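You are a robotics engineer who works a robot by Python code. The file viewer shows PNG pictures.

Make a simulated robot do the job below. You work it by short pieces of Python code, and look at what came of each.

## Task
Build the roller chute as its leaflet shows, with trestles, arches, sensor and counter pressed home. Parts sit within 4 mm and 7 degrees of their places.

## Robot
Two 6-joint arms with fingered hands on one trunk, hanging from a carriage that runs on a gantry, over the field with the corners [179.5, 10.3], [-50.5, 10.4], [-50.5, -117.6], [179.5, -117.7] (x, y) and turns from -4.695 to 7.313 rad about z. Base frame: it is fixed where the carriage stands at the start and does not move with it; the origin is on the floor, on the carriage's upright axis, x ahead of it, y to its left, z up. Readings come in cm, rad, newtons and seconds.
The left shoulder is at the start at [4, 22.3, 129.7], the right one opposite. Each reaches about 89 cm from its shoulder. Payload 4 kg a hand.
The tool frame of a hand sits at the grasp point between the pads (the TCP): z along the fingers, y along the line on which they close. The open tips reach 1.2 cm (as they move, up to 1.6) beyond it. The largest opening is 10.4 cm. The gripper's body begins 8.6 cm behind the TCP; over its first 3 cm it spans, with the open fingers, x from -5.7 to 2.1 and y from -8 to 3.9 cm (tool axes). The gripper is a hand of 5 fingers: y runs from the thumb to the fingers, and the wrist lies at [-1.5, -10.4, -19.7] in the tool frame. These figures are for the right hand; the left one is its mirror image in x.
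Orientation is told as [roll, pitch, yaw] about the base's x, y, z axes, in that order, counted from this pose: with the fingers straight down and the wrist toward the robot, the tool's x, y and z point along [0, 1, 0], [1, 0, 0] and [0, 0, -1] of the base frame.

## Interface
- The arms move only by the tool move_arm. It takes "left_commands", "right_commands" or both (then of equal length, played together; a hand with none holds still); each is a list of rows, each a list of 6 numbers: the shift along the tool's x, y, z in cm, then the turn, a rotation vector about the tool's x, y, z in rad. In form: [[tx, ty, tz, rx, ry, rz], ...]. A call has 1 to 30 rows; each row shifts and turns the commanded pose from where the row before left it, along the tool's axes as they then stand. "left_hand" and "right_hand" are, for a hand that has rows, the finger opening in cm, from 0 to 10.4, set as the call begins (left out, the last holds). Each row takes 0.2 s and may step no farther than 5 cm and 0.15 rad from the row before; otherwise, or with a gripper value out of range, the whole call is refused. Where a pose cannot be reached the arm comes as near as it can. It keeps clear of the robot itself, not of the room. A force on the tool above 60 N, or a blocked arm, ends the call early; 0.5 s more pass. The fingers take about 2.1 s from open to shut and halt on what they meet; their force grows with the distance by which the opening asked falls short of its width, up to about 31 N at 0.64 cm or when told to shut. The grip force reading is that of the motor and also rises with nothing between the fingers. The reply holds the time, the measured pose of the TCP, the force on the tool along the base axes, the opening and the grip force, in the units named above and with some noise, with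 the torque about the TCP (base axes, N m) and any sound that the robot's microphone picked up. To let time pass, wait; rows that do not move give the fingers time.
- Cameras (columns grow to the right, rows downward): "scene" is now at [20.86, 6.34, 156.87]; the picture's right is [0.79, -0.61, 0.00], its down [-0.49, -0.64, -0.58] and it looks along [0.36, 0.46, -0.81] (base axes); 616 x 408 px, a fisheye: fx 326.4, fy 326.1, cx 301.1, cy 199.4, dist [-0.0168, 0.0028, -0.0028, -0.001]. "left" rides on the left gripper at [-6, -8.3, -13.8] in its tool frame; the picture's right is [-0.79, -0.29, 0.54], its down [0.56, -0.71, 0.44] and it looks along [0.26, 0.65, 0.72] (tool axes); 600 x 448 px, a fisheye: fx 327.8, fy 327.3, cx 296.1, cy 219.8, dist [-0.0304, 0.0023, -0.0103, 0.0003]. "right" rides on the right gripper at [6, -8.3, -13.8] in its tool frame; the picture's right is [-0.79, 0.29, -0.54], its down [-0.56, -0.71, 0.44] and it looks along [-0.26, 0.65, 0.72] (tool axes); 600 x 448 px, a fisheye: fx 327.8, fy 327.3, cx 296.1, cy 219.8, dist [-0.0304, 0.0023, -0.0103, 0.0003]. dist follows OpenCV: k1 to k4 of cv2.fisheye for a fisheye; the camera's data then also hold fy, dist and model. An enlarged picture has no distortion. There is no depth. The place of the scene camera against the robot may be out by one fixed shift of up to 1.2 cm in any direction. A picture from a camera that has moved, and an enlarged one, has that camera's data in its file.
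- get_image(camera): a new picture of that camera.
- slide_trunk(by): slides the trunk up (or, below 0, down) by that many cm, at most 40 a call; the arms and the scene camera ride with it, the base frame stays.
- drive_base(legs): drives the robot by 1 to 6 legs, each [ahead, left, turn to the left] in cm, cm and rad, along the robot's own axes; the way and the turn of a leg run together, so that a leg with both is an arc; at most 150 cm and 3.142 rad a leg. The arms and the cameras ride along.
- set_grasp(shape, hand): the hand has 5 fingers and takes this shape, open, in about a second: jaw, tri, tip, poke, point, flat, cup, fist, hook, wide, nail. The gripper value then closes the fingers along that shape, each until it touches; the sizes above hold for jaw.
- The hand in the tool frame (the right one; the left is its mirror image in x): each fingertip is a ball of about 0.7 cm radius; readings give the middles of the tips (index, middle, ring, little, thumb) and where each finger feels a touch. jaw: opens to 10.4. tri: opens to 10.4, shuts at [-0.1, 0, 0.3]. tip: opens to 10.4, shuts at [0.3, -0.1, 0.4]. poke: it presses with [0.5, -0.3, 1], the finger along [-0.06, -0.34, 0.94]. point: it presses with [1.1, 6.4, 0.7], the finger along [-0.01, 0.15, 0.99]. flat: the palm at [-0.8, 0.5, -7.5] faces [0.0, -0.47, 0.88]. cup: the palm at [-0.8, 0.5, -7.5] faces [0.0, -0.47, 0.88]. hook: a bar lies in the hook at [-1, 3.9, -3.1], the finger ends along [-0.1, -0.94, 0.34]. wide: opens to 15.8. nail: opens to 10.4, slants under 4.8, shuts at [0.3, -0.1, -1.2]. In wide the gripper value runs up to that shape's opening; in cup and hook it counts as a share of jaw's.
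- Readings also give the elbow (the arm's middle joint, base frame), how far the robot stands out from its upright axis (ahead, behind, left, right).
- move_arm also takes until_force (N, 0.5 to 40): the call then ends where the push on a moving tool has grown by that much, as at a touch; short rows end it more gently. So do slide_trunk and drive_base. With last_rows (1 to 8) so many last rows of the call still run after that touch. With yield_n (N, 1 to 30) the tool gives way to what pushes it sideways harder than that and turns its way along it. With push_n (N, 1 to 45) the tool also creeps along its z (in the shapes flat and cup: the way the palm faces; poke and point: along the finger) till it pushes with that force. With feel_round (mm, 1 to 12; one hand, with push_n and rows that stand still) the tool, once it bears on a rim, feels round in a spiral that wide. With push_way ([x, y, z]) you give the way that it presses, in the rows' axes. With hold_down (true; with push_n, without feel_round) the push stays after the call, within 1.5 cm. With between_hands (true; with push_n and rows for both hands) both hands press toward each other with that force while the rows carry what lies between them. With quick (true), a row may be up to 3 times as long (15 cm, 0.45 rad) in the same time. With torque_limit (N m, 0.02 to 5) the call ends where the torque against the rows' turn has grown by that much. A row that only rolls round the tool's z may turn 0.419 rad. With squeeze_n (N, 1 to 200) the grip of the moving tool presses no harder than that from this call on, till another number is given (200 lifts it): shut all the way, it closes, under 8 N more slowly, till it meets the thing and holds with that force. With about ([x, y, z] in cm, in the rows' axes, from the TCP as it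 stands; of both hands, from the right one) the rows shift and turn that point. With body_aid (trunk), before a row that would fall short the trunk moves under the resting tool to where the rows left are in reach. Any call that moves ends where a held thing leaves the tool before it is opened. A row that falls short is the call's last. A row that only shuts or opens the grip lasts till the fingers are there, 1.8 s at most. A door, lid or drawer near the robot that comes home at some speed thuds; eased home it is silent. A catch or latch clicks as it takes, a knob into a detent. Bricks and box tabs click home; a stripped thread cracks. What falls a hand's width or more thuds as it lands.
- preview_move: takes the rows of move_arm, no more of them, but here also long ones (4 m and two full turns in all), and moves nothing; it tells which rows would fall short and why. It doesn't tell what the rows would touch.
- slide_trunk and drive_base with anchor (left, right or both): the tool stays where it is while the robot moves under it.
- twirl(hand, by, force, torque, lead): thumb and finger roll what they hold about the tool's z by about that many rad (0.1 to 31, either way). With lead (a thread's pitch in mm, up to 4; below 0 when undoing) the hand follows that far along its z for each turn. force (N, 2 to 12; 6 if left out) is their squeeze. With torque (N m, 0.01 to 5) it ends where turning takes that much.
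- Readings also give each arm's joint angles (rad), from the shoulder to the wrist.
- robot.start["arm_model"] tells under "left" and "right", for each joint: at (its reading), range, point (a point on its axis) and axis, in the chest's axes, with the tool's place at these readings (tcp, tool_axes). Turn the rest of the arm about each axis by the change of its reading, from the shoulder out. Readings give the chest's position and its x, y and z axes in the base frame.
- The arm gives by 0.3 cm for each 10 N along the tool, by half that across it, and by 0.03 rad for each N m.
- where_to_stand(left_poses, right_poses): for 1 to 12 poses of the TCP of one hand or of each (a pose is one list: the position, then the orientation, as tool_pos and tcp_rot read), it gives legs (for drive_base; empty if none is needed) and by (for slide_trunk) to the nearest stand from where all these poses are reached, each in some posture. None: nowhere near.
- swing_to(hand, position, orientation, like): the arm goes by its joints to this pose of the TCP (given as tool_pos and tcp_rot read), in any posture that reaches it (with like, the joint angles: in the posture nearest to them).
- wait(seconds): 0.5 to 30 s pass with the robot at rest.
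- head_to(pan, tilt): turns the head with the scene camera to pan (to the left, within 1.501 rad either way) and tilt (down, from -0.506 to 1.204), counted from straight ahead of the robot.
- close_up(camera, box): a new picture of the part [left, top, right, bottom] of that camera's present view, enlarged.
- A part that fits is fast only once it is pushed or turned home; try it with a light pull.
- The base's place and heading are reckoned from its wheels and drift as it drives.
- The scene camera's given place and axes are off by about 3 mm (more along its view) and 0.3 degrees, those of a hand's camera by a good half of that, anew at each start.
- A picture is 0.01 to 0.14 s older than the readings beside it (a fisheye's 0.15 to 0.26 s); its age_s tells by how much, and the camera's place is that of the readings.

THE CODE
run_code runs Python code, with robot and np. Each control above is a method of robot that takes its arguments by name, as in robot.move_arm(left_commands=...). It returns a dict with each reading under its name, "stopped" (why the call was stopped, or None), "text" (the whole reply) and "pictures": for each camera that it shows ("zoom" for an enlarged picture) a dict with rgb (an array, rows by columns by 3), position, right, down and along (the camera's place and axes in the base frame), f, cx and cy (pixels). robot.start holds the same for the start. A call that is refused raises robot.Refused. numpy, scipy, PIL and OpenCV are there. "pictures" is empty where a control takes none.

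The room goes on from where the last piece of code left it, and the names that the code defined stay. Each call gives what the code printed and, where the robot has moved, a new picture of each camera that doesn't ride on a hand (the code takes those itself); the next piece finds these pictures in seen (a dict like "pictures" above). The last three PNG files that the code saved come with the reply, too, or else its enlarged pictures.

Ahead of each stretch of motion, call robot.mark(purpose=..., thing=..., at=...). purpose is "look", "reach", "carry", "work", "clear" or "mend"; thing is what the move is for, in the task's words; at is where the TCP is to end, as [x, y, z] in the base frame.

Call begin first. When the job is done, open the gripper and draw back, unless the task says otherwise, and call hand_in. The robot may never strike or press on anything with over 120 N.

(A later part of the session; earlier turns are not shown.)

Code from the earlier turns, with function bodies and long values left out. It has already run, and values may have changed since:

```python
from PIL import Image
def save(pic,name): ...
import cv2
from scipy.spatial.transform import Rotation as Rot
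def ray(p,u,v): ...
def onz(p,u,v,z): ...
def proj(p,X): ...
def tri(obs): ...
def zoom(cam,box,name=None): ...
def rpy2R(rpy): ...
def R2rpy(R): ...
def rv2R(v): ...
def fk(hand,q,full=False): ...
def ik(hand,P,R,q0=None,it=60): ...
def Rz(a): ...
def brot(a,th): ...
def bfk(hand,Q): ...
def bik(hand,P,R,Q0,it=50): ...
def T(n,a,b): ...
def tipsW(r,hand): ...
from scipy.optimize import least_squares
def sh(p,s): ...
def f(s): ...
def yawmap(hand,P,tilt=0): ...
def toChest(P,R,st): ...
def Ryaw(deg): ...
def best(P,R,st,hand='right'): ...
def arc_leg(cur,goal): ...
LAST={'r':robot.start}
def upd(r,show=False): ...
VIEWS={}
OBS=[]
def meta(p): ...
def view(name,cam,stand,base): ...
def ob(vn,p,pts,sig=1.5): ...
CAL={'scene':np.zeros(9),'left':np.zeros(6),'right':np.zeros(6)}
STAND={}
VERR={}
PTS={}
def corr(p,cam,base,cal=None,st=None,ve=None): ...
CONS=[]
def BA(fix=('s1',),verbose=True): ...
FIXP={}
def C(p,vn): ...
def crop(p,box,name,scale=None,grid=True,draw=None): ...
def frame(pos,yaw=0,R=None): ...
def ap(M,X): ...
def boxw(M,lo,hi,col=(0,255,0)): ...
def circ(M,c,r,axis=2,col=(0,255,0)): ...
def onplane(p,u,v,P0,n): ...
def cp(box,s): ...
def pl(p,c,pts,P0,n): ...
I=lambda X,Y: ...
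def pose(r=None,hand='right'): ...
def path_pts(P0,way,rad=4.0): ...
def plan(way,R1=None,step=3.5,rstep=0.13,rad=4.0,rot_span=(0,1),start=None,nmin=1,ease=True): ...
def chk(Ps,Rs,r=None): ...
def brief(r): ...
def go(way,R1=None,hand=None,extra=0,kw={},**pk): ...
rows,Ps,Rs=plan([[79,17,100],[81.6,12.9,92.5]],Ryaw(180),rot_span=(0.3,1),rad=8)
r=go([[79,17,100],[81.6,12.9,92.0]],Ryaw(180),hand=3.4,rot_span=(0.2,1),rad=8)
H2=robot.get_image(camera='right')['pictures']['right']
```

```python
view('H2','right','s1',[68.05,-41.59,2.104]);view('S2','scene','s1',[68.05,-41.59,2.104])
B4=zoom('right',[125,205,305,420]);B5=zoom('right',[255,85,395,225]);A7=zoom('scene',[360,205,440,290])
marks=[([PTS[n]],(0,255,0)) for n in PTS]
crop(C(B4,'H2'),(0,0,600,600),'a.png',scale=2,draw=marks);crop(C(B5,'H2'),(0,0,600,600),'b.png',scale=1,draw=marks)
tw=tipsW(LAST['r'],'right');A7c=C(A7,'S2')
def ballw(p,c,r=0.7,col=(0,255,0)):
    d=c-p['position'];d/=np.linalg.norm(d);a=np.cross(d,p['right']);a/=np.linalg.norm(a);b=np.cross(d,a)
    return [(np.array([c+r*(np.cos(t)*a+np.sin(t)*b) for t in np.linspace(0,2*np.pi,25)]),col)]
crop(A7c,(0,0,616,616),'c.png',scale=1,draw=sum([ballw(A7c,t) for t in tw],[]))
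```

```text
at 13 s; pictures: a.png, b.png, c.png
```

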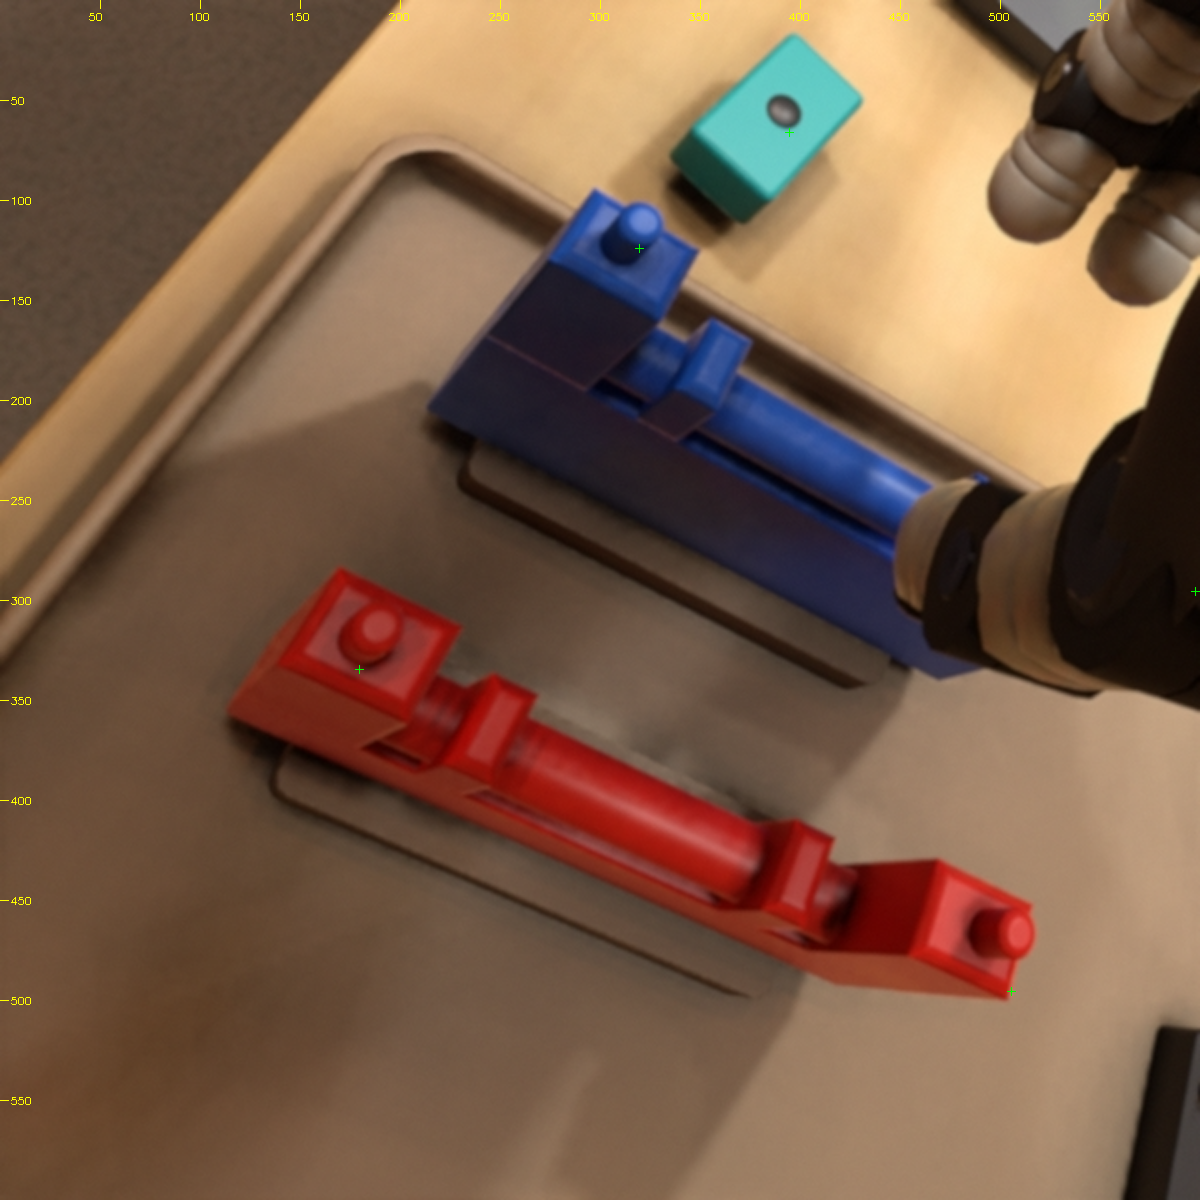

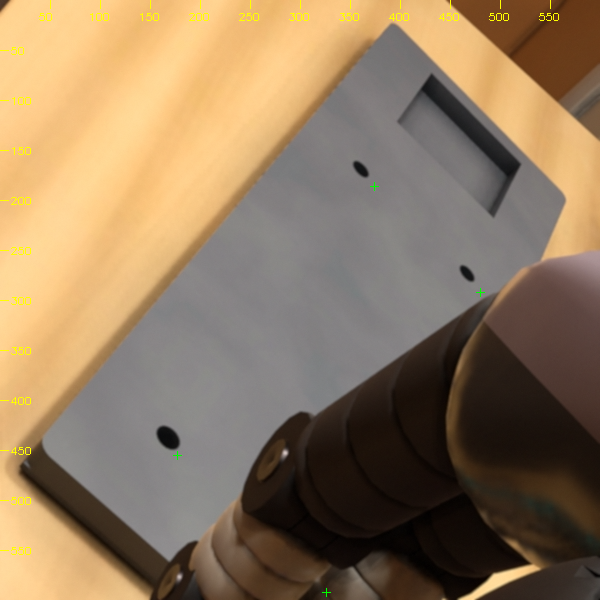

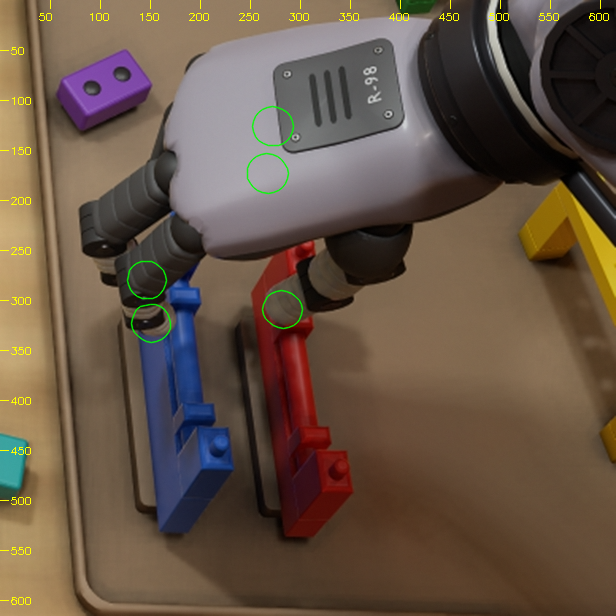

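```python
h=cp((0,0),2)
ob('H2',B4,dict(pBn=h(641,221),pRn=h(376,626),pRf=h(1014,934),teal=h(784,110)),1.5)
ob('H2',B5,dict(hBn=(168,437.5),hRn=(360.5,169),hRf=(467,273)),1)
ob('S2',A7,dict(pBn=(219,443),pRn=(340,466)),1.5)
FIXP['th2']=tw[4]
ob('S2',A7,dict(th2=(281,306)),2.5)
BA()
crop(C(A7,'S2'),(80,220,380,400),'c.png',scale=3,draw=sum([ballw(A7c,t) for t in tw],[]))
B6=zoom('right',[245,190,365,370]);B6c=C(B6,'H2')
crop(B6c,(0,0,600,600),'a.png',scale=1,draw=sum([ballw(B6c,t) for t in tw],[]))
print(VERR)
```

```text
{'scene': array([-0.0249,  0.1108, -0.0861, -0.0056, -0.0034,  0.0009,  0.0002, -0.1108, -0.3446]), 'left': array([-0.0596, -0.0125, -0.0951,  0.0011, -0.0011, -0.0004]), 'right': array([-0.1292,  0.0028, -0.3951,  0.0006, -0.0001,  0.0015])} {'s0': array([ 0.0363, -0.0127, -0.0011])}
rms 0.4681179796309647
  big L0 pBf [-2.52  0.3 ]
bar1a [86.27 25.64 81.49]
bar1b [111.76  25.59  81.49]
gh1 [99.31 34.11 85.67]
gh2 [101.17  34.37  85.61]
hBf [63.95 20.03 81.24]
hBn [63.06 14.08 81.24]
hRf [44.58 22.9  81.24]
hRn [43.69 16.95 81.24]
pBf [81.46 17.28 89.59]
pBn [81.46  8.09 89.65]
pRf [86.48 17.31 87.54]
pRn [86.47  8.1  87.6 ]
r1a [81.25 42.78 84.39]
r2a [81.25 37.78 84.37]
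r2b [106.65  37.58  84.56]
teal [73.79 10.11 82.27]
yh1 [99.96 17.53 85.59]
yh2 [100.32  15.78  85.55]
{'H1': array([-0.01,  0.  , -0.01, -0.  ,  0.  ,  0.  ]), 'L0': array([ 0.,  0.,  0.,  0., -0.,  0.]), 'S0': array([-0., -0.,  0.,  0., -0., -0.]), 'S1': array([-0.01,  0.  , -0.  , -0.  ,  0.  ,  0.  ]), 'H2': array([ 0.02,  0.  ,  0.01,  0.  , -0.  , -0.01]), 'S2': array([ 0., -0.,  0., -0., -0., -0.])}
at 13 s; pictures: c.png, a.png
```

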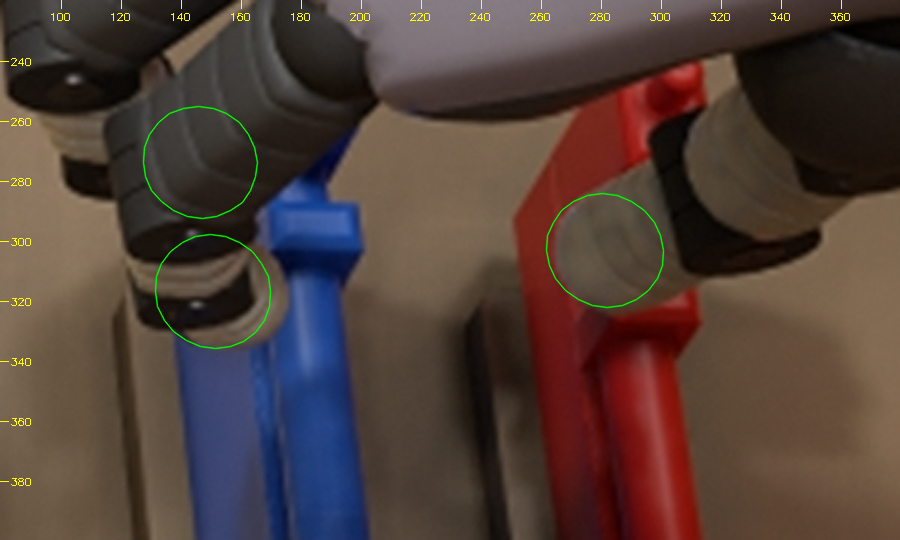

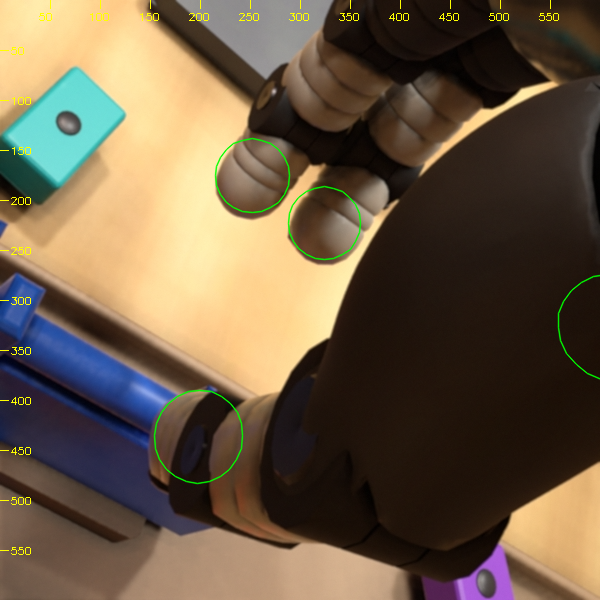

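```python
r=upd(robot.wait(seconds=0.5));brief(r);print(r['right_tcp_rot'])
B4b=zoom('right',[125,205,305,420]);print(B4b['position'],B4['position'],B4b['age_s'])
def shift_between(a,b):
    g=lambda p:cv2.cvtColor(p['rgb'],cv2.COLOR_RGB2GRAY).astype(np.float32)
    return cv2.phaseCorrelate(g(a)[250:550,80:540],g(b)[250:550,80:540])
print(shift_between(B4,B4b))
for k in range(3):
    p=zoom('right',[125,205,305,420])
    with np.printoptions(precision=4):print(p['position'],p['along'],p['age_s'],shift_between(B4,p))
```

```text
t 13.4 pos [81.43 13.02 91.92] rpy [ -0.11  -0.34 179.97] F [-0.1, -0.3, 0.1] T [0.0, -0.02, 0.02] w 3.38 grip 0.1 stop None
   | right_mean force: [0.43, -0.19, 0.44]
[-0.002, -0.006, 3.141]
[ 89.7    6.8  105.72] [ 89.72   6.8  105.68] 0.197
((0.08523846760641618, -0.20811978021058053), 0.32407803750038144)
[ 89.7    6.8  105.72] [-0.6512  0.259  -0.7134] 0.197 ((0.08682264808226137, -0.21976240271300185), 0.31445863543616404)
[ 89.7    6.8  105.72] [-0.6512  0.259  -0.7134] 0.197 ((0.08179608768287494, -0.20215779509214826), 0.3170752594206068)
[ 89.7    6.8  105.72] [-0.6512  0.259  -0.7134] 0.197 ((0.0980082395400359, -0.21713848857814355), 0.32062800248463946)
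at 13 s; pictures: scene, 051_zoom.png, 052_zoom.png, 053_zoom.png
```

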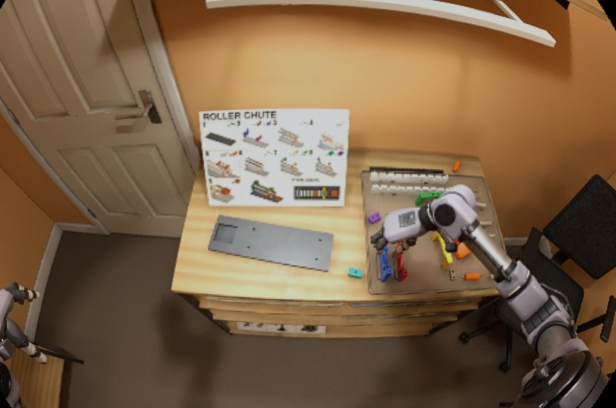

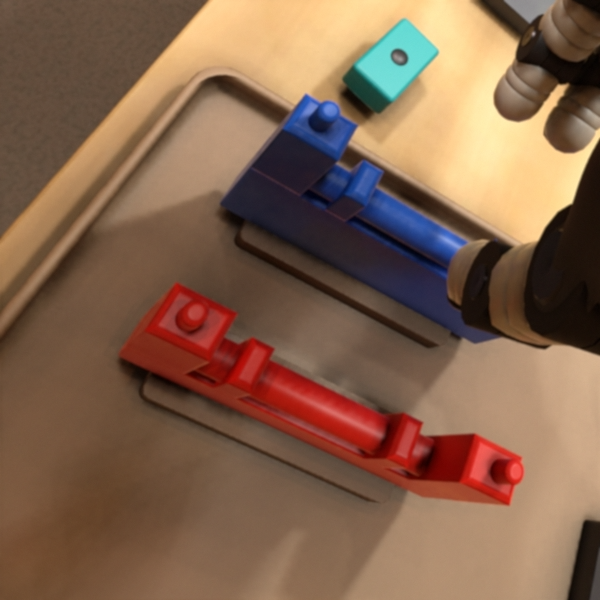

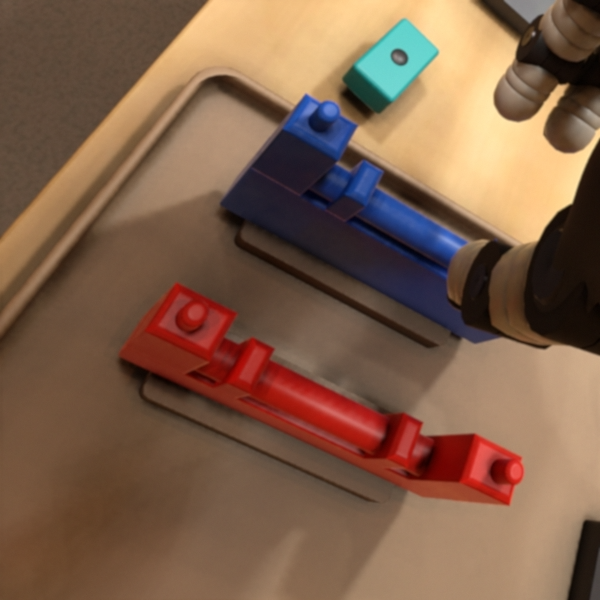

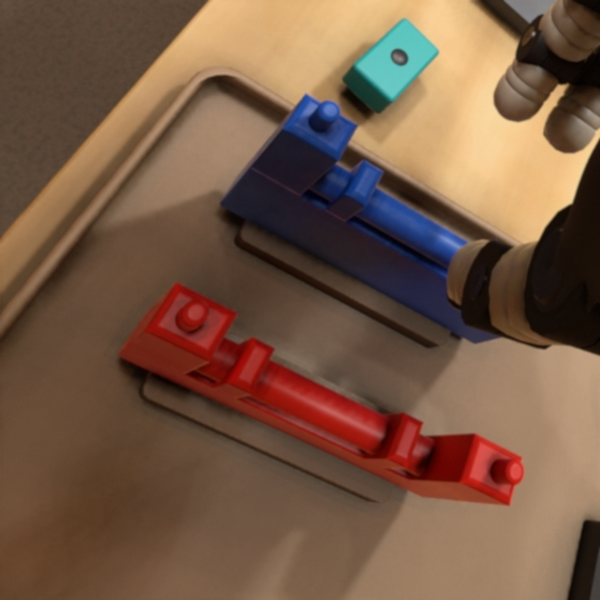

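```python
import inspect
PRI={'scene':np.array([.2,.2,.6,.004,.004,.004,.6,.6,.6]),'hand':np.array([.12,.12,.4,.0025,.0025,.0025])}
def BA(fix=('s1',),verbose=True,show=None):
    stands=sorted({VIEWS[o[0]]['stand'] for o in OBS}-set(fix));vs=sorted({o[0] for o in OBS});pts=sorted({o[2] for o in OBS}-set(FIXP))
    for n in pts:
        if n not in PTS: PTS[n]=tri([(o[1],o[3],o[4]) for o in OBS if o[2]==n])[0]
    x0=np.concatenate([CAL['scene'],CAL['left'],CAL['right']]+[STAND.get(s,np.zeros(3)) for s in stands]+[VERR.get(v,np.zeros(6)) for v in vs]+[PTS[n] for n in pts])
    def unpack(x):
        cal={'scene':x[:9],'left':x[9:15],'right':x[15:21]};i=21
        S={s:x[i+3*k:i+3*k+3] for k,s in enumerate(stands)};i+=3*len(stands)
        V={s:x[i+6*k:i+6*k+6] for k,s in enumerate(vs)};i+=6*len(vs)
        P={s:x[i+3*k:i+3*k+3] for k,s in enumerate(pts)};P.update(FIXP);return cal,S,V,P
    def res(x):
        cal,S,V,P=unpack(x);out=[];cache={}
        for vn,p,n,u,v,sg in OBS:
            w=VIEWS[vn];key=(vn,tuple(p['position']),tuple(p['along']),n in FIXP)
            if key not in cache:
                cache[key]=corr(p,w['cam'],w['base'],cal[w['cam']],None if n in FIXP else S.get(w['stand']),None if (n in FIXP and w['cam']!='scene') else V[vn])
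            q=dict(p);q.update({k:cache[key][k] for k in('position','right','down','along')})
            out.append((proj(q,P[n])-[u,v])/sg)
        out.append(cal['scene']/PRI['scene'])
        for h in('left','right'): out.append(cal[h]/PRI['hand'])
        for s in S.values(): out.append(s/[.7,.7,.01])
        for k,v in V.items(): out.append(v/([.025]*3+[.0008]*3))
        for c in CONS: out.append(np.atleast_1d(c(P)))
        return np.concatenate(out)
    sol=least_squares(res,x0,x_scale='jac',loss='soft_l1',max_nfev=20);cal,S,V,P=unpack(sol.x)
    CAL.update(cal);STAND.update(S);VERR.update(V);PTS.update(P)
    if verbose:
        with np.printoptions(precision=4):print(CAL,STAND)
        rr=sol.fun[:2*len(OBS)].reshape(-1,2);print('rms',np.sqrt((rr**2).mean()))
        for o,e in zip(OBS,rr):
            if np.linalg.norm(e)>2:print('  big',o[0],o[2],e)
        for n in pts:
            if show is None or n in show:print(n,PTS[n])
FIXP['ix2']=tw[0];FIXP['md2']=tw[1]
ob('H2',B6,dict(ix2=(253,181),md2=(325,227)),3)
BA()
def trestle(M,hb,col=(0,255,0)):
    d=boxw(M,(-0.6,-5.3,0),(0.6,5.3,hb),col)
    for s in(1,-1):
        a,b=sorted((s*3.67,s*5.3));d+=boxw(M,(-0.6,a,hb),(0.6,b,hb+3.3),col)
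        a,b=sorted((s*2.05,s*2.75));d+=boxw(M,(-0.6,a,hb),(0.6,b,hb+1.65),col)
        d+=circ(M,(0,s*4.6,hb+4.15),0.28,col=col)
    return d
def trM(a,b,hb):
    c=(PTS[a]+PTS[b])/2;v=PTS[a]-PTS[b];return frame([c[0],c[1],c[2]-hb-4.15],np.arctan2(-v[0],v[1]))
MB=trM('pBf','pBn',4.1);MR=trM('pRf','pRn',2.05);print(MB[:3,3],MR[:3,3])
crop(C(B4,'H2'),(80,70,560,520),'a.png',scale=2,draw=trestle(MB,4.1)+trestle(MR,2.05))
```

```text
{'scene': array([-0.0368,  0.0999, -0.2217, -0.0052, -0.0041,  0.0008, -0.0274, -0.1698, -0.3417]), 'left': array([-0.0621, -0.0128, -0.2678,  0.0009, -0.0016, -0.0006]), 'right': array([-0.0775,  0.0235, -0.4844,  0.0008,  0.0005,  0.0026])} {'s0': array([ 0.1129,  0.0293, -0.0011])}
rms 0.46382419698865285
  big L0 pBf [-2.43  0.31]
bar1a [86.29 25.66 81.56]
bar1b [111.78  25.61  81.56]
gh1 [99.33 34.13 85.76]
gh2 [101.19  34.4   85.69]
hBf [63.95 20.04 81.32]
hBn [63.07 14.08 81.32]
hRf [44.56 22.9  81.32]
hRn [43.68 16.94 81.32]
pBf [81.48 17.29 89.67]
pBn [81.48  8.09 89.72]
pRf [86.5  17.32 87.61]
pRn [86.5   8.11 87.66]
r1a [81.26 42.8  84.48]
r2a [81.26 37.8  84.46]
r2b [106.67  37.61  84.64]
teal [73.81 10.11 82.34]
yh1 [99.99 17.55 85.66]
yh2 [100.34  15.79  85.63]
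[81.48 12.69 81.45] [86.5  12.71 81.43]
at 13 s; pictures: a.png
```

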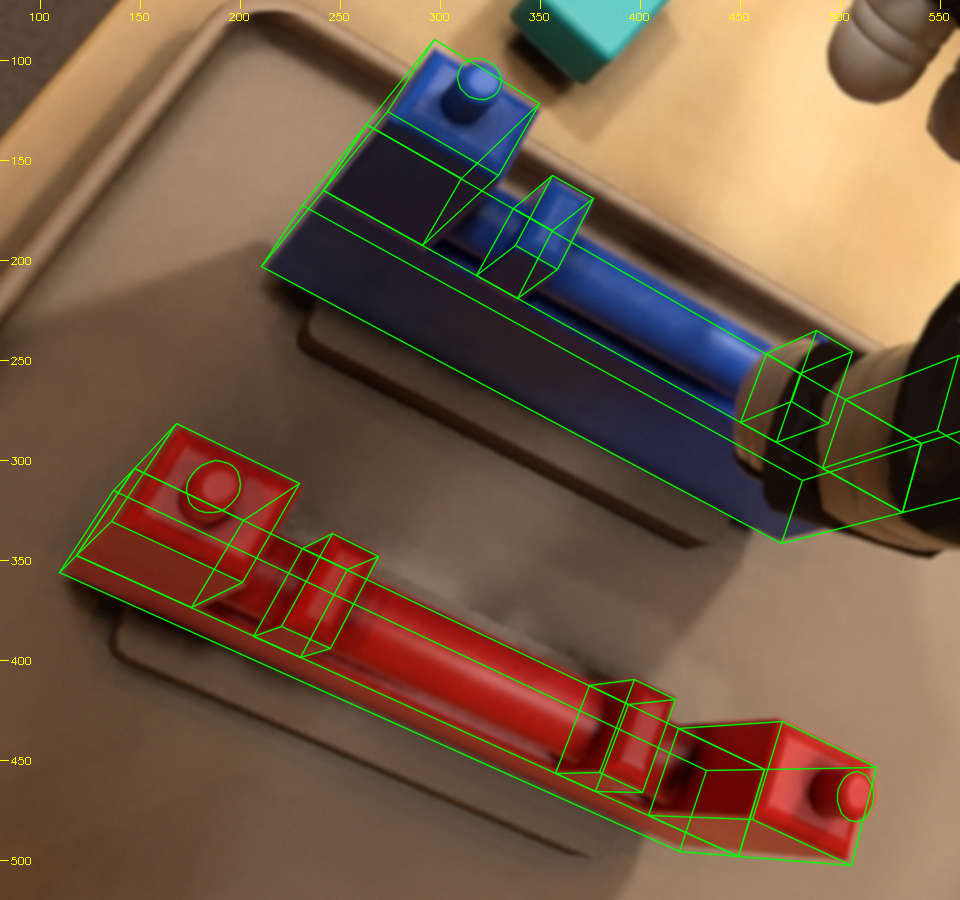

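```python
def tiny(): Image.fromarray(np.zeros((8,8,3),np.uint8)).save('t.png')
def grip(w,sq=None,n=1):
    kw={} if sq is None else dict(squeeze_n=sq)
    r=upd(robot.move_arm(right_commands=[[0]*6]*n,right_hand=w,**kw));brief(r);print('tips',r['right_fingertips']);return r
r=go([[81.48,12.68,89],[81.48,12.68,85.15]],Ryaw(180),step=2.0,rot_span=(0,0.4),kw=dict(until_force=4))
if not r['stopped']:
    r=grip(0)
    print(r['text'])
B=zoom('right',[150,130,400,380]);save(B,'a.png')
```

```text
t 16.7 pos [81.58 12.58 85.85] rpy [ -0.23   0.23 179.97] F [-0.7, -0.3, 1.2] T [0.03, -0.02, 0.0] w 3.38 grip 0.1 stop stopped in row 5 (right hand): the force on the tool changed by as much as was asked; the commanded pose now lies on the row's line, as far along as the tool got
   | right_touch: [-, -, -, [-4.67, 0.04, -4.11], -]
   | right joints allow a turn about the tool's z of: [3.491, -1.047]
   | stopped in row 5 (right hand): the force on the tool changed by as much as was asked; the commanded pose now lies on the row's line, as far along as the tool got
at 17 s; pictures: scene, a.png
```

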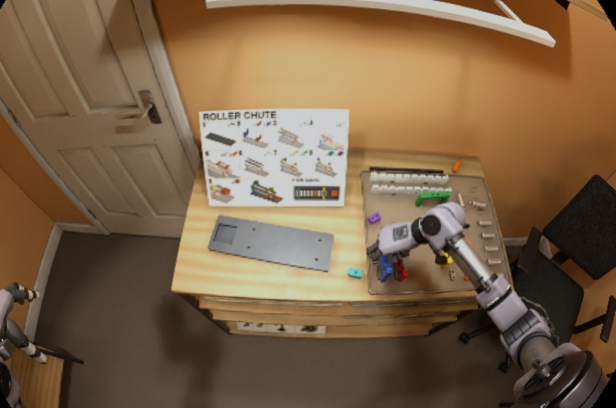

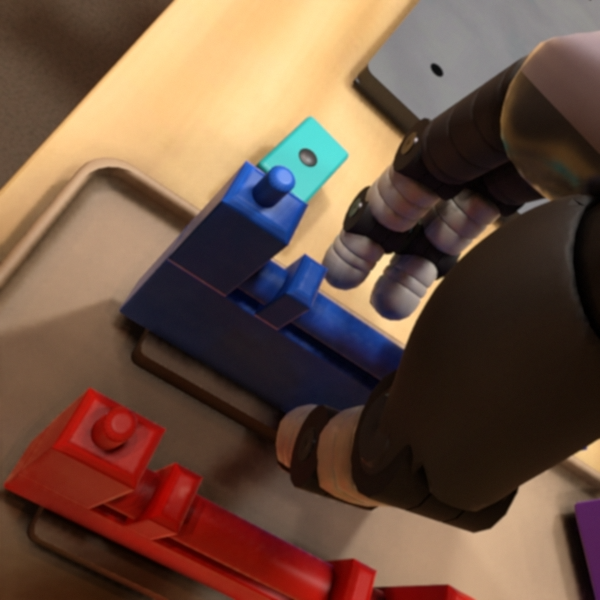

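```python
def Ry(a): return rv2R(np.array([0,np.radians(a),0]))
def Rx(a): return rv2R(np.array([np.radians(a),0,0]))
RT=Ryaw(180)@Ry(-14)
st1=(68.3,-41.4,2.104,139.7)
for P,y in [((81.5,12.7,85),180),((81.5,12.7,90),180),((63.5,17,90),171.6),((63.5,17,85),171.6),((86.5,12.7,83),180),((86.5,12.7,94),180),((44.1,19.9,83),171.6),((44.1,19.9,94),171.6)]:
    q,s_=best(P,Ryaw(y)@Ry(-14),st1);print('  ',P,q,round(s_,2))
r=go([[81.48,12.66,85.0]],RT,rstep=0.06,rot_span=(0,0.8),kw=dict(until_force=5))
if not r['stopped']:
    r=grip(0)
B=zoom('right',[150,130,400,380]);save(B,'a.png')
```

```text
(81.5, 12.7, 85) [-0.23  0.62  0.    1.77  1.06 -0.97 -1.16] 0.74
   (81.5, 12.7, 90) [-0.28  0.75  0.    1.92  1.09 -0.96 -1.01] 0.59
   (63.5, 17, 90) [ 0.16  0.1   0.    1.68  0.47 -1.26 -0.97] 0.5
   (63.5, 17, 85) [ 0.16  0.09  0.    1.53  0.49 -1.12 -1.05] 0.49
   (86.5, 12.7, 83) [-0.29  0.73  0.    1.68  1.24 -0.86 -1.3 ] 0.84
   (86.5, 12.7, 94) [-0.52  1.18  0.    2.    1.35 -0.61 -0.92] 0.51
   (44.1, 19.9, 83) [ 0.63 -0.2   0.    0.71  0.23 -0.76 -1.02] 0.2
   (44.1, 19.9, 94) [ 0.56 -0.24  0.    1.18  0.12 -1.14 -0.92] 0.16
t 18.3 pos [81.45 12.77 84.95] rpy [-13.41  -0.11 180.02] F [0.2, -0.6, 0.2] T [-0.02, 0.0, 0.01] w 3.41 grip 0.0 stop None
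   | right joints allow a turn about the tool's z of: [4.014, -1.571]
t 19.8 pos [81.58 12.66 84.94] rpy [-13.41  -0.11 180.02] F [-0.3, 0.3, 0.0] T [0.01, 0.01, -0.03] w 0.7 grip 31.2 stop None
   | right_mean force: [-0.06, 0.09, 0.2]
   | right_touch: [[0.64, 0.57, 0.46], [-1.01, 0.62, 0.44], -, -, [-0.04, -0.57, 0.26]]
   | right joints allow a turn about the tool's z of: [4.014, -1.571]
tips [[0.62, 1.07, 0.46], [-0.93, 1.03, 0.33], [-2.6, -0.77, -5.68], [-4.18, -1.03, -6.25], [0.0, -0.97, 0.28]]
at 20 s; pictures: scene, a.png
```

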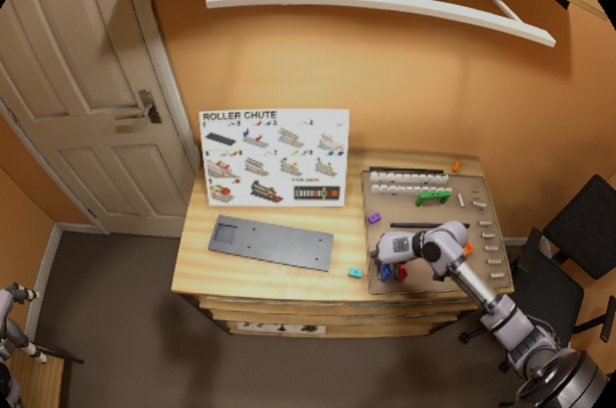

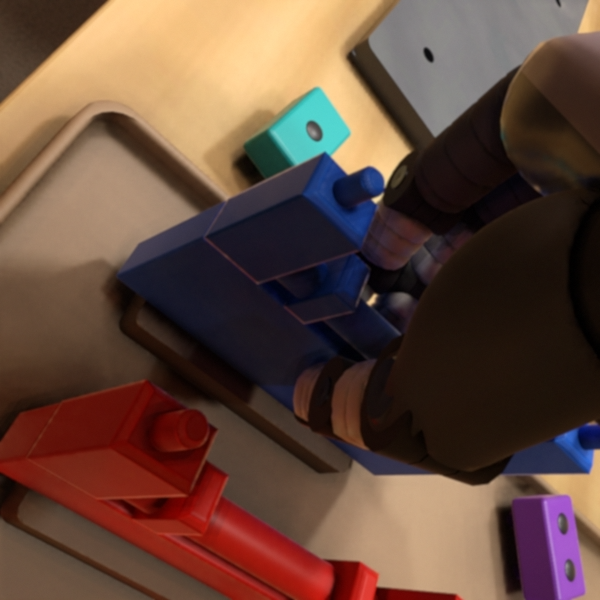

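```python
def TM(r=None):
    P,R=pose(r);return frame(P,R=R)
def holeM(a,b):
    c=(PTS[a]+PTS[b])/2;v=PTS[a]-PTS[b];return frame(c,np.arctan2(-v[0],v[1]))
PB=holeM('hBf','hBn');PR=holeM('hRf','hRn')
G=np.linalg.inv(TM())@MB     # part in tool frame
def tool_for(Mpart,G,dz=0):
    M=Mpart@np.linalg.inv(G);return M[:3,3]+[0,0,dz],M[:3,:3]
P,R=tool_for(PB,G,1.6);print(P,np.degrees(R2rpy(R)))
robot.mark(purpose='carry',thing='blue trestle',at=[float(x) for x in P-[0,0,1.6]])
P0,_=pose()
r=go([P0+[0,0,4.2],[P[0]+1,P[1]-0.3,89.1],P],R,step=2.5,rot_span=(0.2,0.85),rad=2.5)
view('H3','right','s1',[68.05,-41.59,2.104]);view('S3','scene','s1',[68.05,-41.59,2.104])
B=zoom('right',[150,130,400,380]);A=zoom('scene',[295,215,365,285])
dr=trestle(TM()@G,4.1)+sum([circ(PB,(0,s*3.01,0),0.4,col=(255,255,0)) for s in(1,-1)],[])
crop(C(B,'H3'),(0,0,600,600),'a.png',scale=2,draw=dr);crop(C(A,'S3'),(0,0,616,616),'b.png',scale=1,draw=dr)
```

```text
[63.6  17.02 86.41] [-13.41  -0.11 171.56]
t 22.5 pos [63.57 17.11 86.46] rpy [-13.81   0.17 171.6 ] F [-0.1, 0.0, -0.8] T [0.0, 0.0, 0.01] w 0.5 grip 30.7 stop None
   | right_touch: [[0.55, 0.72, 0.4], [-0.96, 0.57, 0.4], -, -, [-0.06, -0.43, 0.24]]
   | right joints allow a turn about the tool's z of: [1.396, -2.269]
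at 23 s; pictures: scene, a.png, b.png
```

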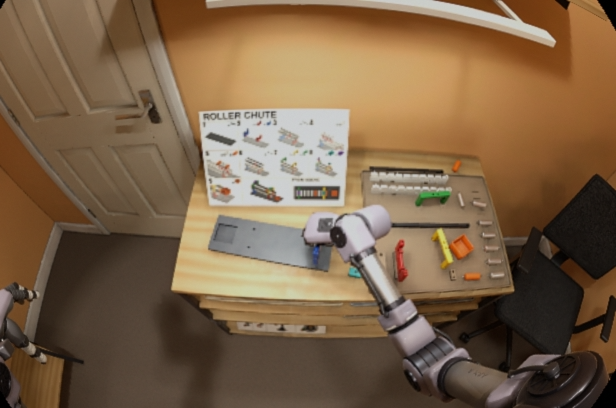

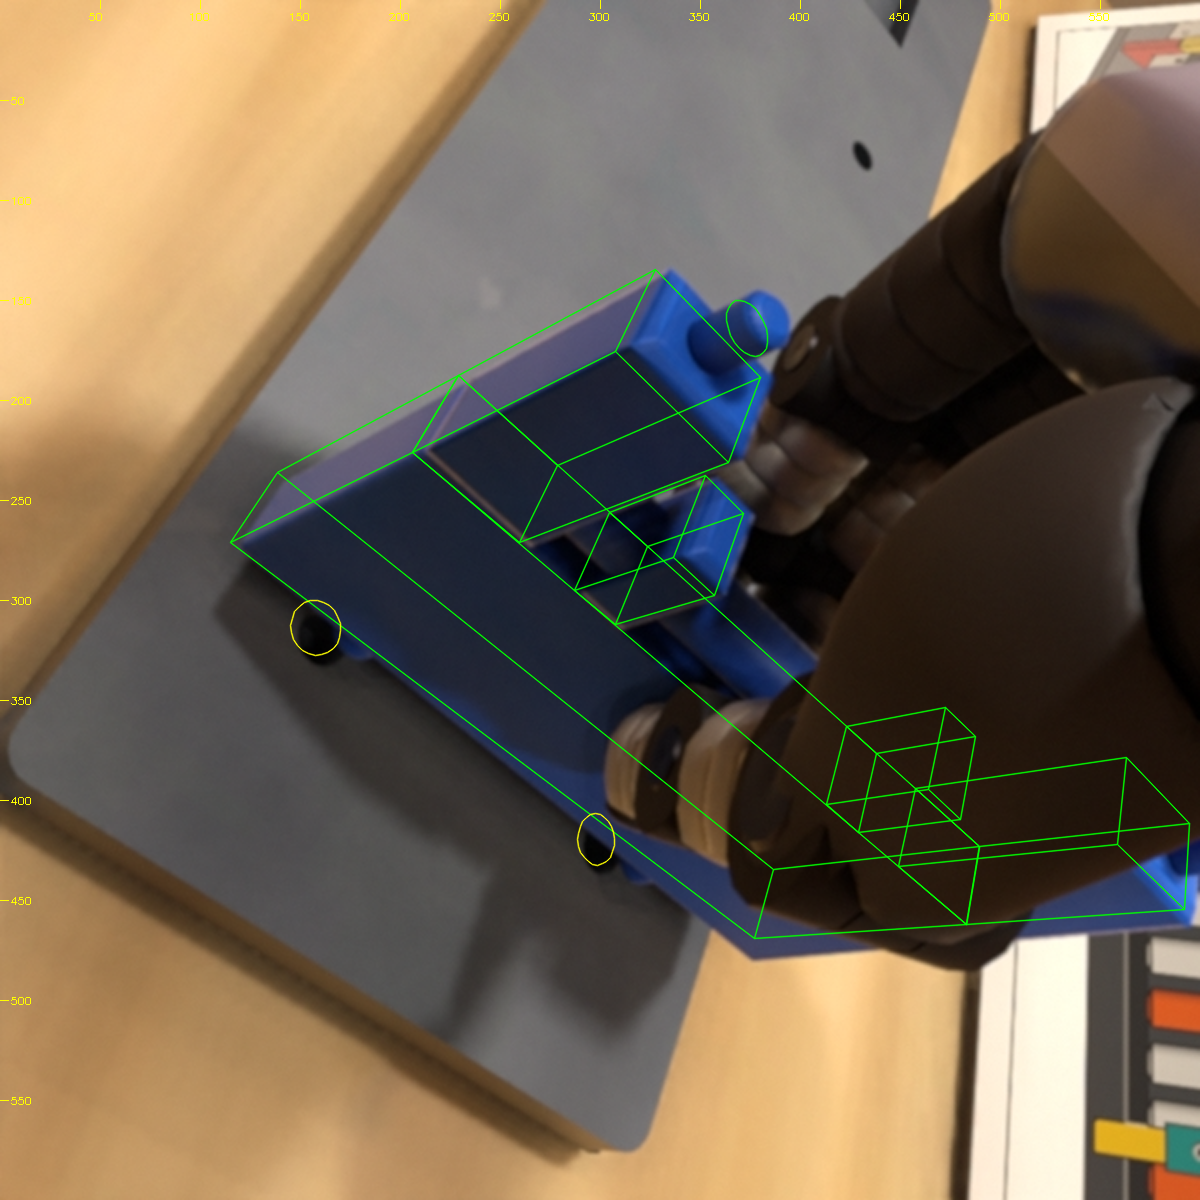

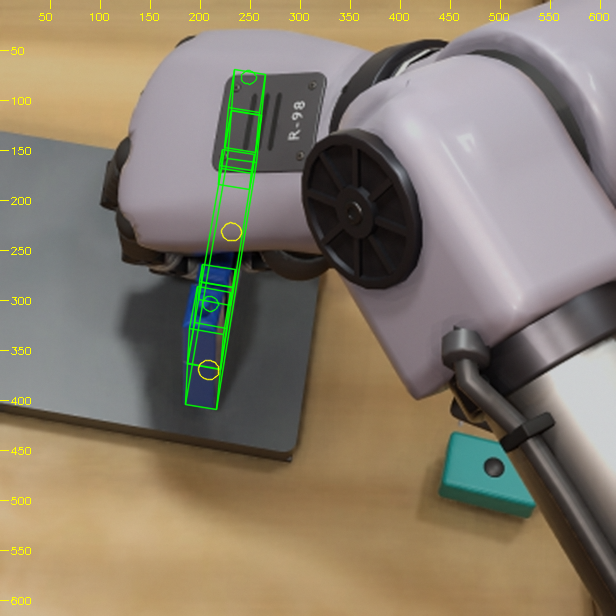

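```python
def pert(M,x):
    N=M.copy();N[:3,:3]=M[:3,:3]@rv2R(np.array(x[3:6]));N[:3,3]=M[:3,3]+M[:3,:3]@np.array(x[:3]);return N
def fitpose(M0,obs,prior=(.5,.5,.5,.2,.2,.2),lines=(),verbose=True):
    def res(x):
        M=pert(M0,x);out=[(proj(p,ap(M,X))-np.array(uv))/1.2 for p,X,uv in obs]
        for p,Xa,Xb,uv in lines:
            a=proj(p,ap(M,Xa));b=proj(p,ap(M,Xb));t=(b-a)/np.linalg.norm(b-a);d=np.array(uv)-a;out.append([(d[0]*t[1]-d[1]*t[0])/1.0])
        return np.concatenate(out+[x/np.array(prior)])
    s=least_squares(res,np.zeros(6),loss='soft_l1',f_scale=2)
    if verbose:print('shift',s.x[:3],'rot deg',np.degrees(s.x[3:]),'res',np.round(s.fun[:-6],1))
    return pert(M0,s.x)
def showM(M,n=''):print(n,M[:3,3],'rpy',np.degrees(Rot.from_matrix(M[:3,:3]).as_euler('xyz')))
Bc=C(B,'H3');Ac=C(A,'S3')
o=[(Bc,X,h(*uv)) for X,uv in [((0.6,-5.25,0),(243,548)),((-0.6,-5.25,0),(281,474)),((0.6,-5.25,4.1),(428,452)),((0.6,-5.25,7.4),(628,348)),((-0.6,-5.25,7.4),(671,268)),((0.6,-3.67,4.1),(532,545)),((0.6,5.25,0),(752,959)),((0.6,5.25,7.4),(1190,926))]]
M=fitpose(TM()@G,o);showM(M)
def trestle(M,hb,col=(0,255,0)):
    d=boxw(M,(-0.6,-5.25,0),(0.6,5.25,hb),col)
    for s in(1,-1):
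        a,b=sorted((s*3.67,s*5.25));d+=boxw(M,(-0.6,a,hb),(0.6,b,hb+3.3),col)
        d+=circ(M,(0,s*4.6,hb+4.15),0.28,col=col)+circ(M,(0,s*3.0,-0.7),0.33,col=(255,0,255))
    return d
dr=trestle(M,4.1)+sum([circ(PB,(0,s*3.01,0),0.4,col=(255,255,0)) for s in(1,-1)],[])
crop(Bc,(90,110,420,500),'a.png',scale=3,draw=dr);crop(Ac,(130,230,310,470),'b.png',scale=4,draw=dr)
```

```text
shift [0.17 0.08 0.07] rot deg [ 0.13 -0.9  -1.85] res [-1.3 -0.9  2.8  2.  -0.9 -0.1  1.3 -0.   0.3  0.6 -2.3 -0.9  0.5 -0.2  0.  -0.1]
 [63.68 17.23 83.04] rpy [  0.55  -1.17 -10.26]
at 23 s; pictures: a.png, b.png
```

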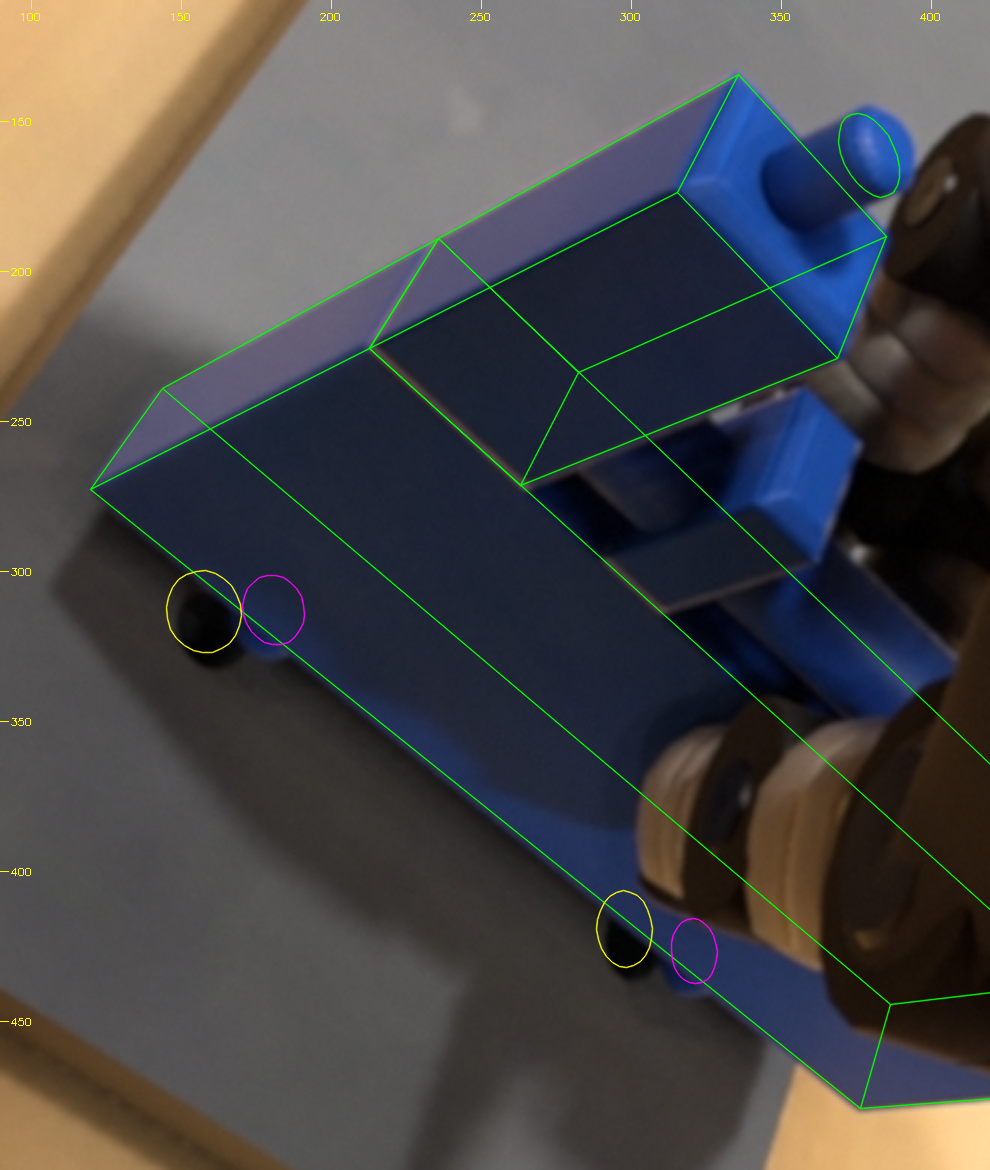

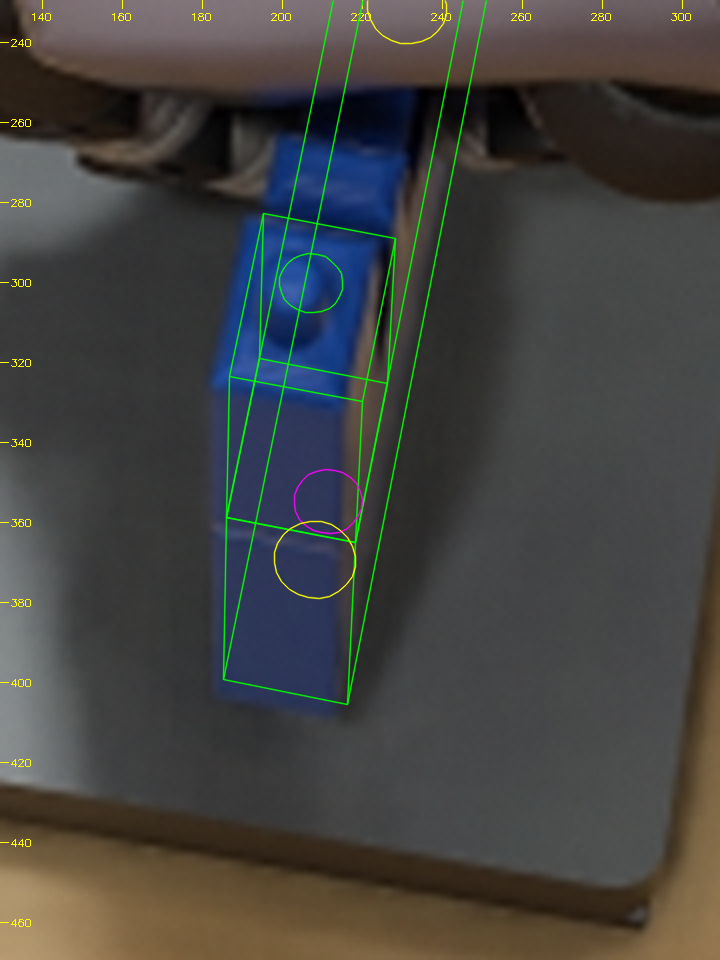

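```python
def blob(p,uv,rad=16,dark=True,frac=0.5):
    g=cv2.cvtColor(p['rgb'],cv2.COLOR_RGB2GRAY).astype(float);u,v=int(round(uv[0])),int(round(uv[1]))
    l,t=max(u-rad,0),max(v-rad,0);w=cv2.GaussianBlur(g,(0,0),0.8)[t:v+rad+1,l:u+rad+1]
    if not dark:w=-w
    bg=np.median(np.r_[w[0],w[-1],w[:,0],w[:,-1]]);th=bg-(bg-w.min())*frac
    m=(w<th).astype(np.uint8);n,lab=cv2.connectedComponents(m);k=lab[np.unravel_index(w.argmin(),w.shape)]
    ys,xs=np.nonzero(lab==k);hull=cv2.convexHull(np.c_[xs,ys].astype(np.int32));mm=np.zeros_like(m);cv2.fillConvexPoly(mm,hull,1);ys,xs=np.nonzero(mm)
    return np.array([xs.mean()+l,ys.mean()+t])
print(blob(B,(431,77)))
ob('H3',B,dict(t3a=(121.5,273.5),t3b=(140.5,237),t3c=(214,226),t3d=(314,174),t3e=(335,134),t3f=(384,158),hBn=(160.5,318.5),hBf=(300.5,423.5)),1.5)
ob('H3',B,dict(hRf=tuple(blob(B,(431,77)))),1)
ob('S3',A,dict(t3a=(213.5,409),t3b=(183,403),t3c=(215,367.5),t3d=(216,331),t3e=(183,325.5),t3f=(204,300),teal=(494,466)),1.2)
BA(show=['hBf','hBn','hRf','hRn','pBf','pBn','pRf','pRn','t3a','t3b','t3c','t3d','t3e','t3f'])
Bc=C(B,'H3');Ac=C(A,'S3')
o=[(Bc,X,h(*uv)) for X,uv in [((0.6,-5.25,0),(243,548)),((-0.6,-5.25,0),(281,474)),((0.6,-5.25,4.1),(428,452)),((0.6,-5.25,7.4),(628,348)),((-0.6,-5.25,7.4),(671,268)),((0.6,-3.67,4.1),(532,545)),((0.6,5.25,0),(752,959)),((0.6,5.25,7.4),(1190,926))]]
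o+=[(Ac,X,uv) for X,uv in [((0.6,-5.25,0),(213.5,409)),((-0.6,-5.25,0),(183,403)),((0.6,-5.25,4.1),(215,367.5)),((0.6,-5.25,7.4),(216,331)),((-0.6,-5.25,7.4),(183,325.5))]]
M=fitpose(TM()@G,o);showM(M);PB=holeM('hBf','hBn');PR=holeM('hRf','hRn');showM(PB)
dr=trestle(M,4.1)+sum([circ(PB,(0,s*3.01,0),0.4,col=(255,255,0)) for s in(1,-1)],[])
crop(Bc,(110,250,390,490),'a.png',scale=3,draw=dr)
```

```text
[430.74  77.55]
{'scene': array([-0.0401,  0.1159, -0.1739, -0.003 , -0.0028,  0.0028, -0.0465, -0.1457, -0.5039]), 'left': array([-0.0659, -0.0105, -0.1853,  0.0018, -0.0014,  0.0003]), 'right': array([-0.0948,  0.0173, -0.4576,  0.0008,  0.0018,  0.0024])} {'s0': array([ 0.1854,  0.1477, -0.0022])}
rms 0.45893384181836505
  big L0 pBf [-2.37  0.29]
hBf [64.03 20.13 81.39]
hBn [63.14 14.18 81.39]
hRf [44.71 23.05 81.39]
hRn [43.8  17.1  81.39]
pBf [81.52 17.32 89.71]
pBn [81.49  8.14 89.75]
pRf [86.53 17.34 87.65]
pRn [86.49  8.14 87.7 ]
t3a [63.26 12.01 82.89]
t3b [62.1  12.1  82.95]
t3c [63.15 11.98 87.01]
t3d [63.05 11.98 90.26]
t3e [61.89 12.15 90.29]
t3f [62.59 12.68 91.31]
shift [0.12 0.1  0.02] rot deg [ 0.19 -1.05 -2.01] res [-1.  -0.9  3.   2.1 -0.7 -0.4  1.3 -0.5  0.1  0.5 -2.3 -1.2  0.   0.1 -0.8 -0.5  0.4 -1.2 -0.1 -1.2  0.5 -0.4  0.8  0.6  0.5 -0.1]
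 [63.63 17.25 82.99] rpy [  0.62  -1.32 -10.42]
 [63.59 17.16 81.39] rpy [ 0.   0.  -8.5]
at 23 s; pictures: a.png
```

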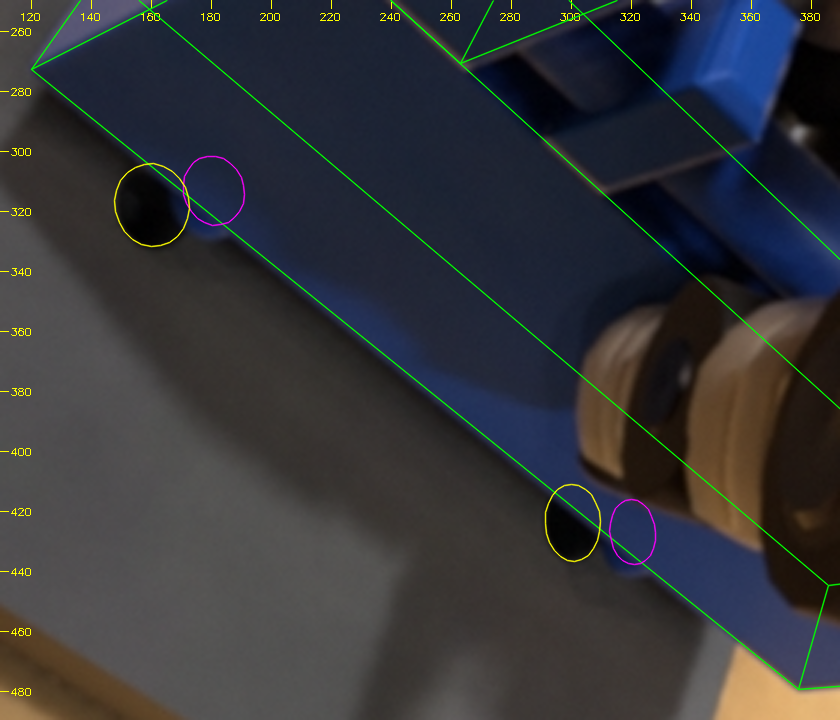

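```python
G=np.linalg.inv(TM())@M
P,R=tool_for(PB,G);print(P,np.degrees(R2rpy(R)))
r=go([P+[0,0,1.1],P+[0,0,-0.1]],R,step=0.4,rot_span=(0,0.35),rad=0.2,ease=False,kw=dict(until_force=6))
showM(TM()@G,'part');B=zoom('right',[150,130,400,380]);Bc=C(B,'H3');Bc=corr(B,'right',[0,0,0])
crop(Bc,(90,110,420,500),'a.png',scale=2,draw=trestle(PB,4.1))
```

```text
[63.62 17.03 84.86] [-13.23  -1.16 173.51]
t 23.8 pos [63.59 17.04 84.86] rpy [-13.12  -1.2  173.38] F [0.3, -1.0, 4.3] T [-0.01, 0.0, 0.0] w 0.52 grip 30.9 stop None
   | right_touch: [[0.67, 0.6, 0.37], [-0.99, 0.65, 0.44], -, -, [-0.01, -0.59, 0.34]]
   | right joints allow a turn about the tool's z of: [1.571, -2.094]
   | heard: snap
part [63.56 17.15 81.39] rpy [-0.11  0.03 -8.63]
at 24 s; pictures: scene, a.png
```

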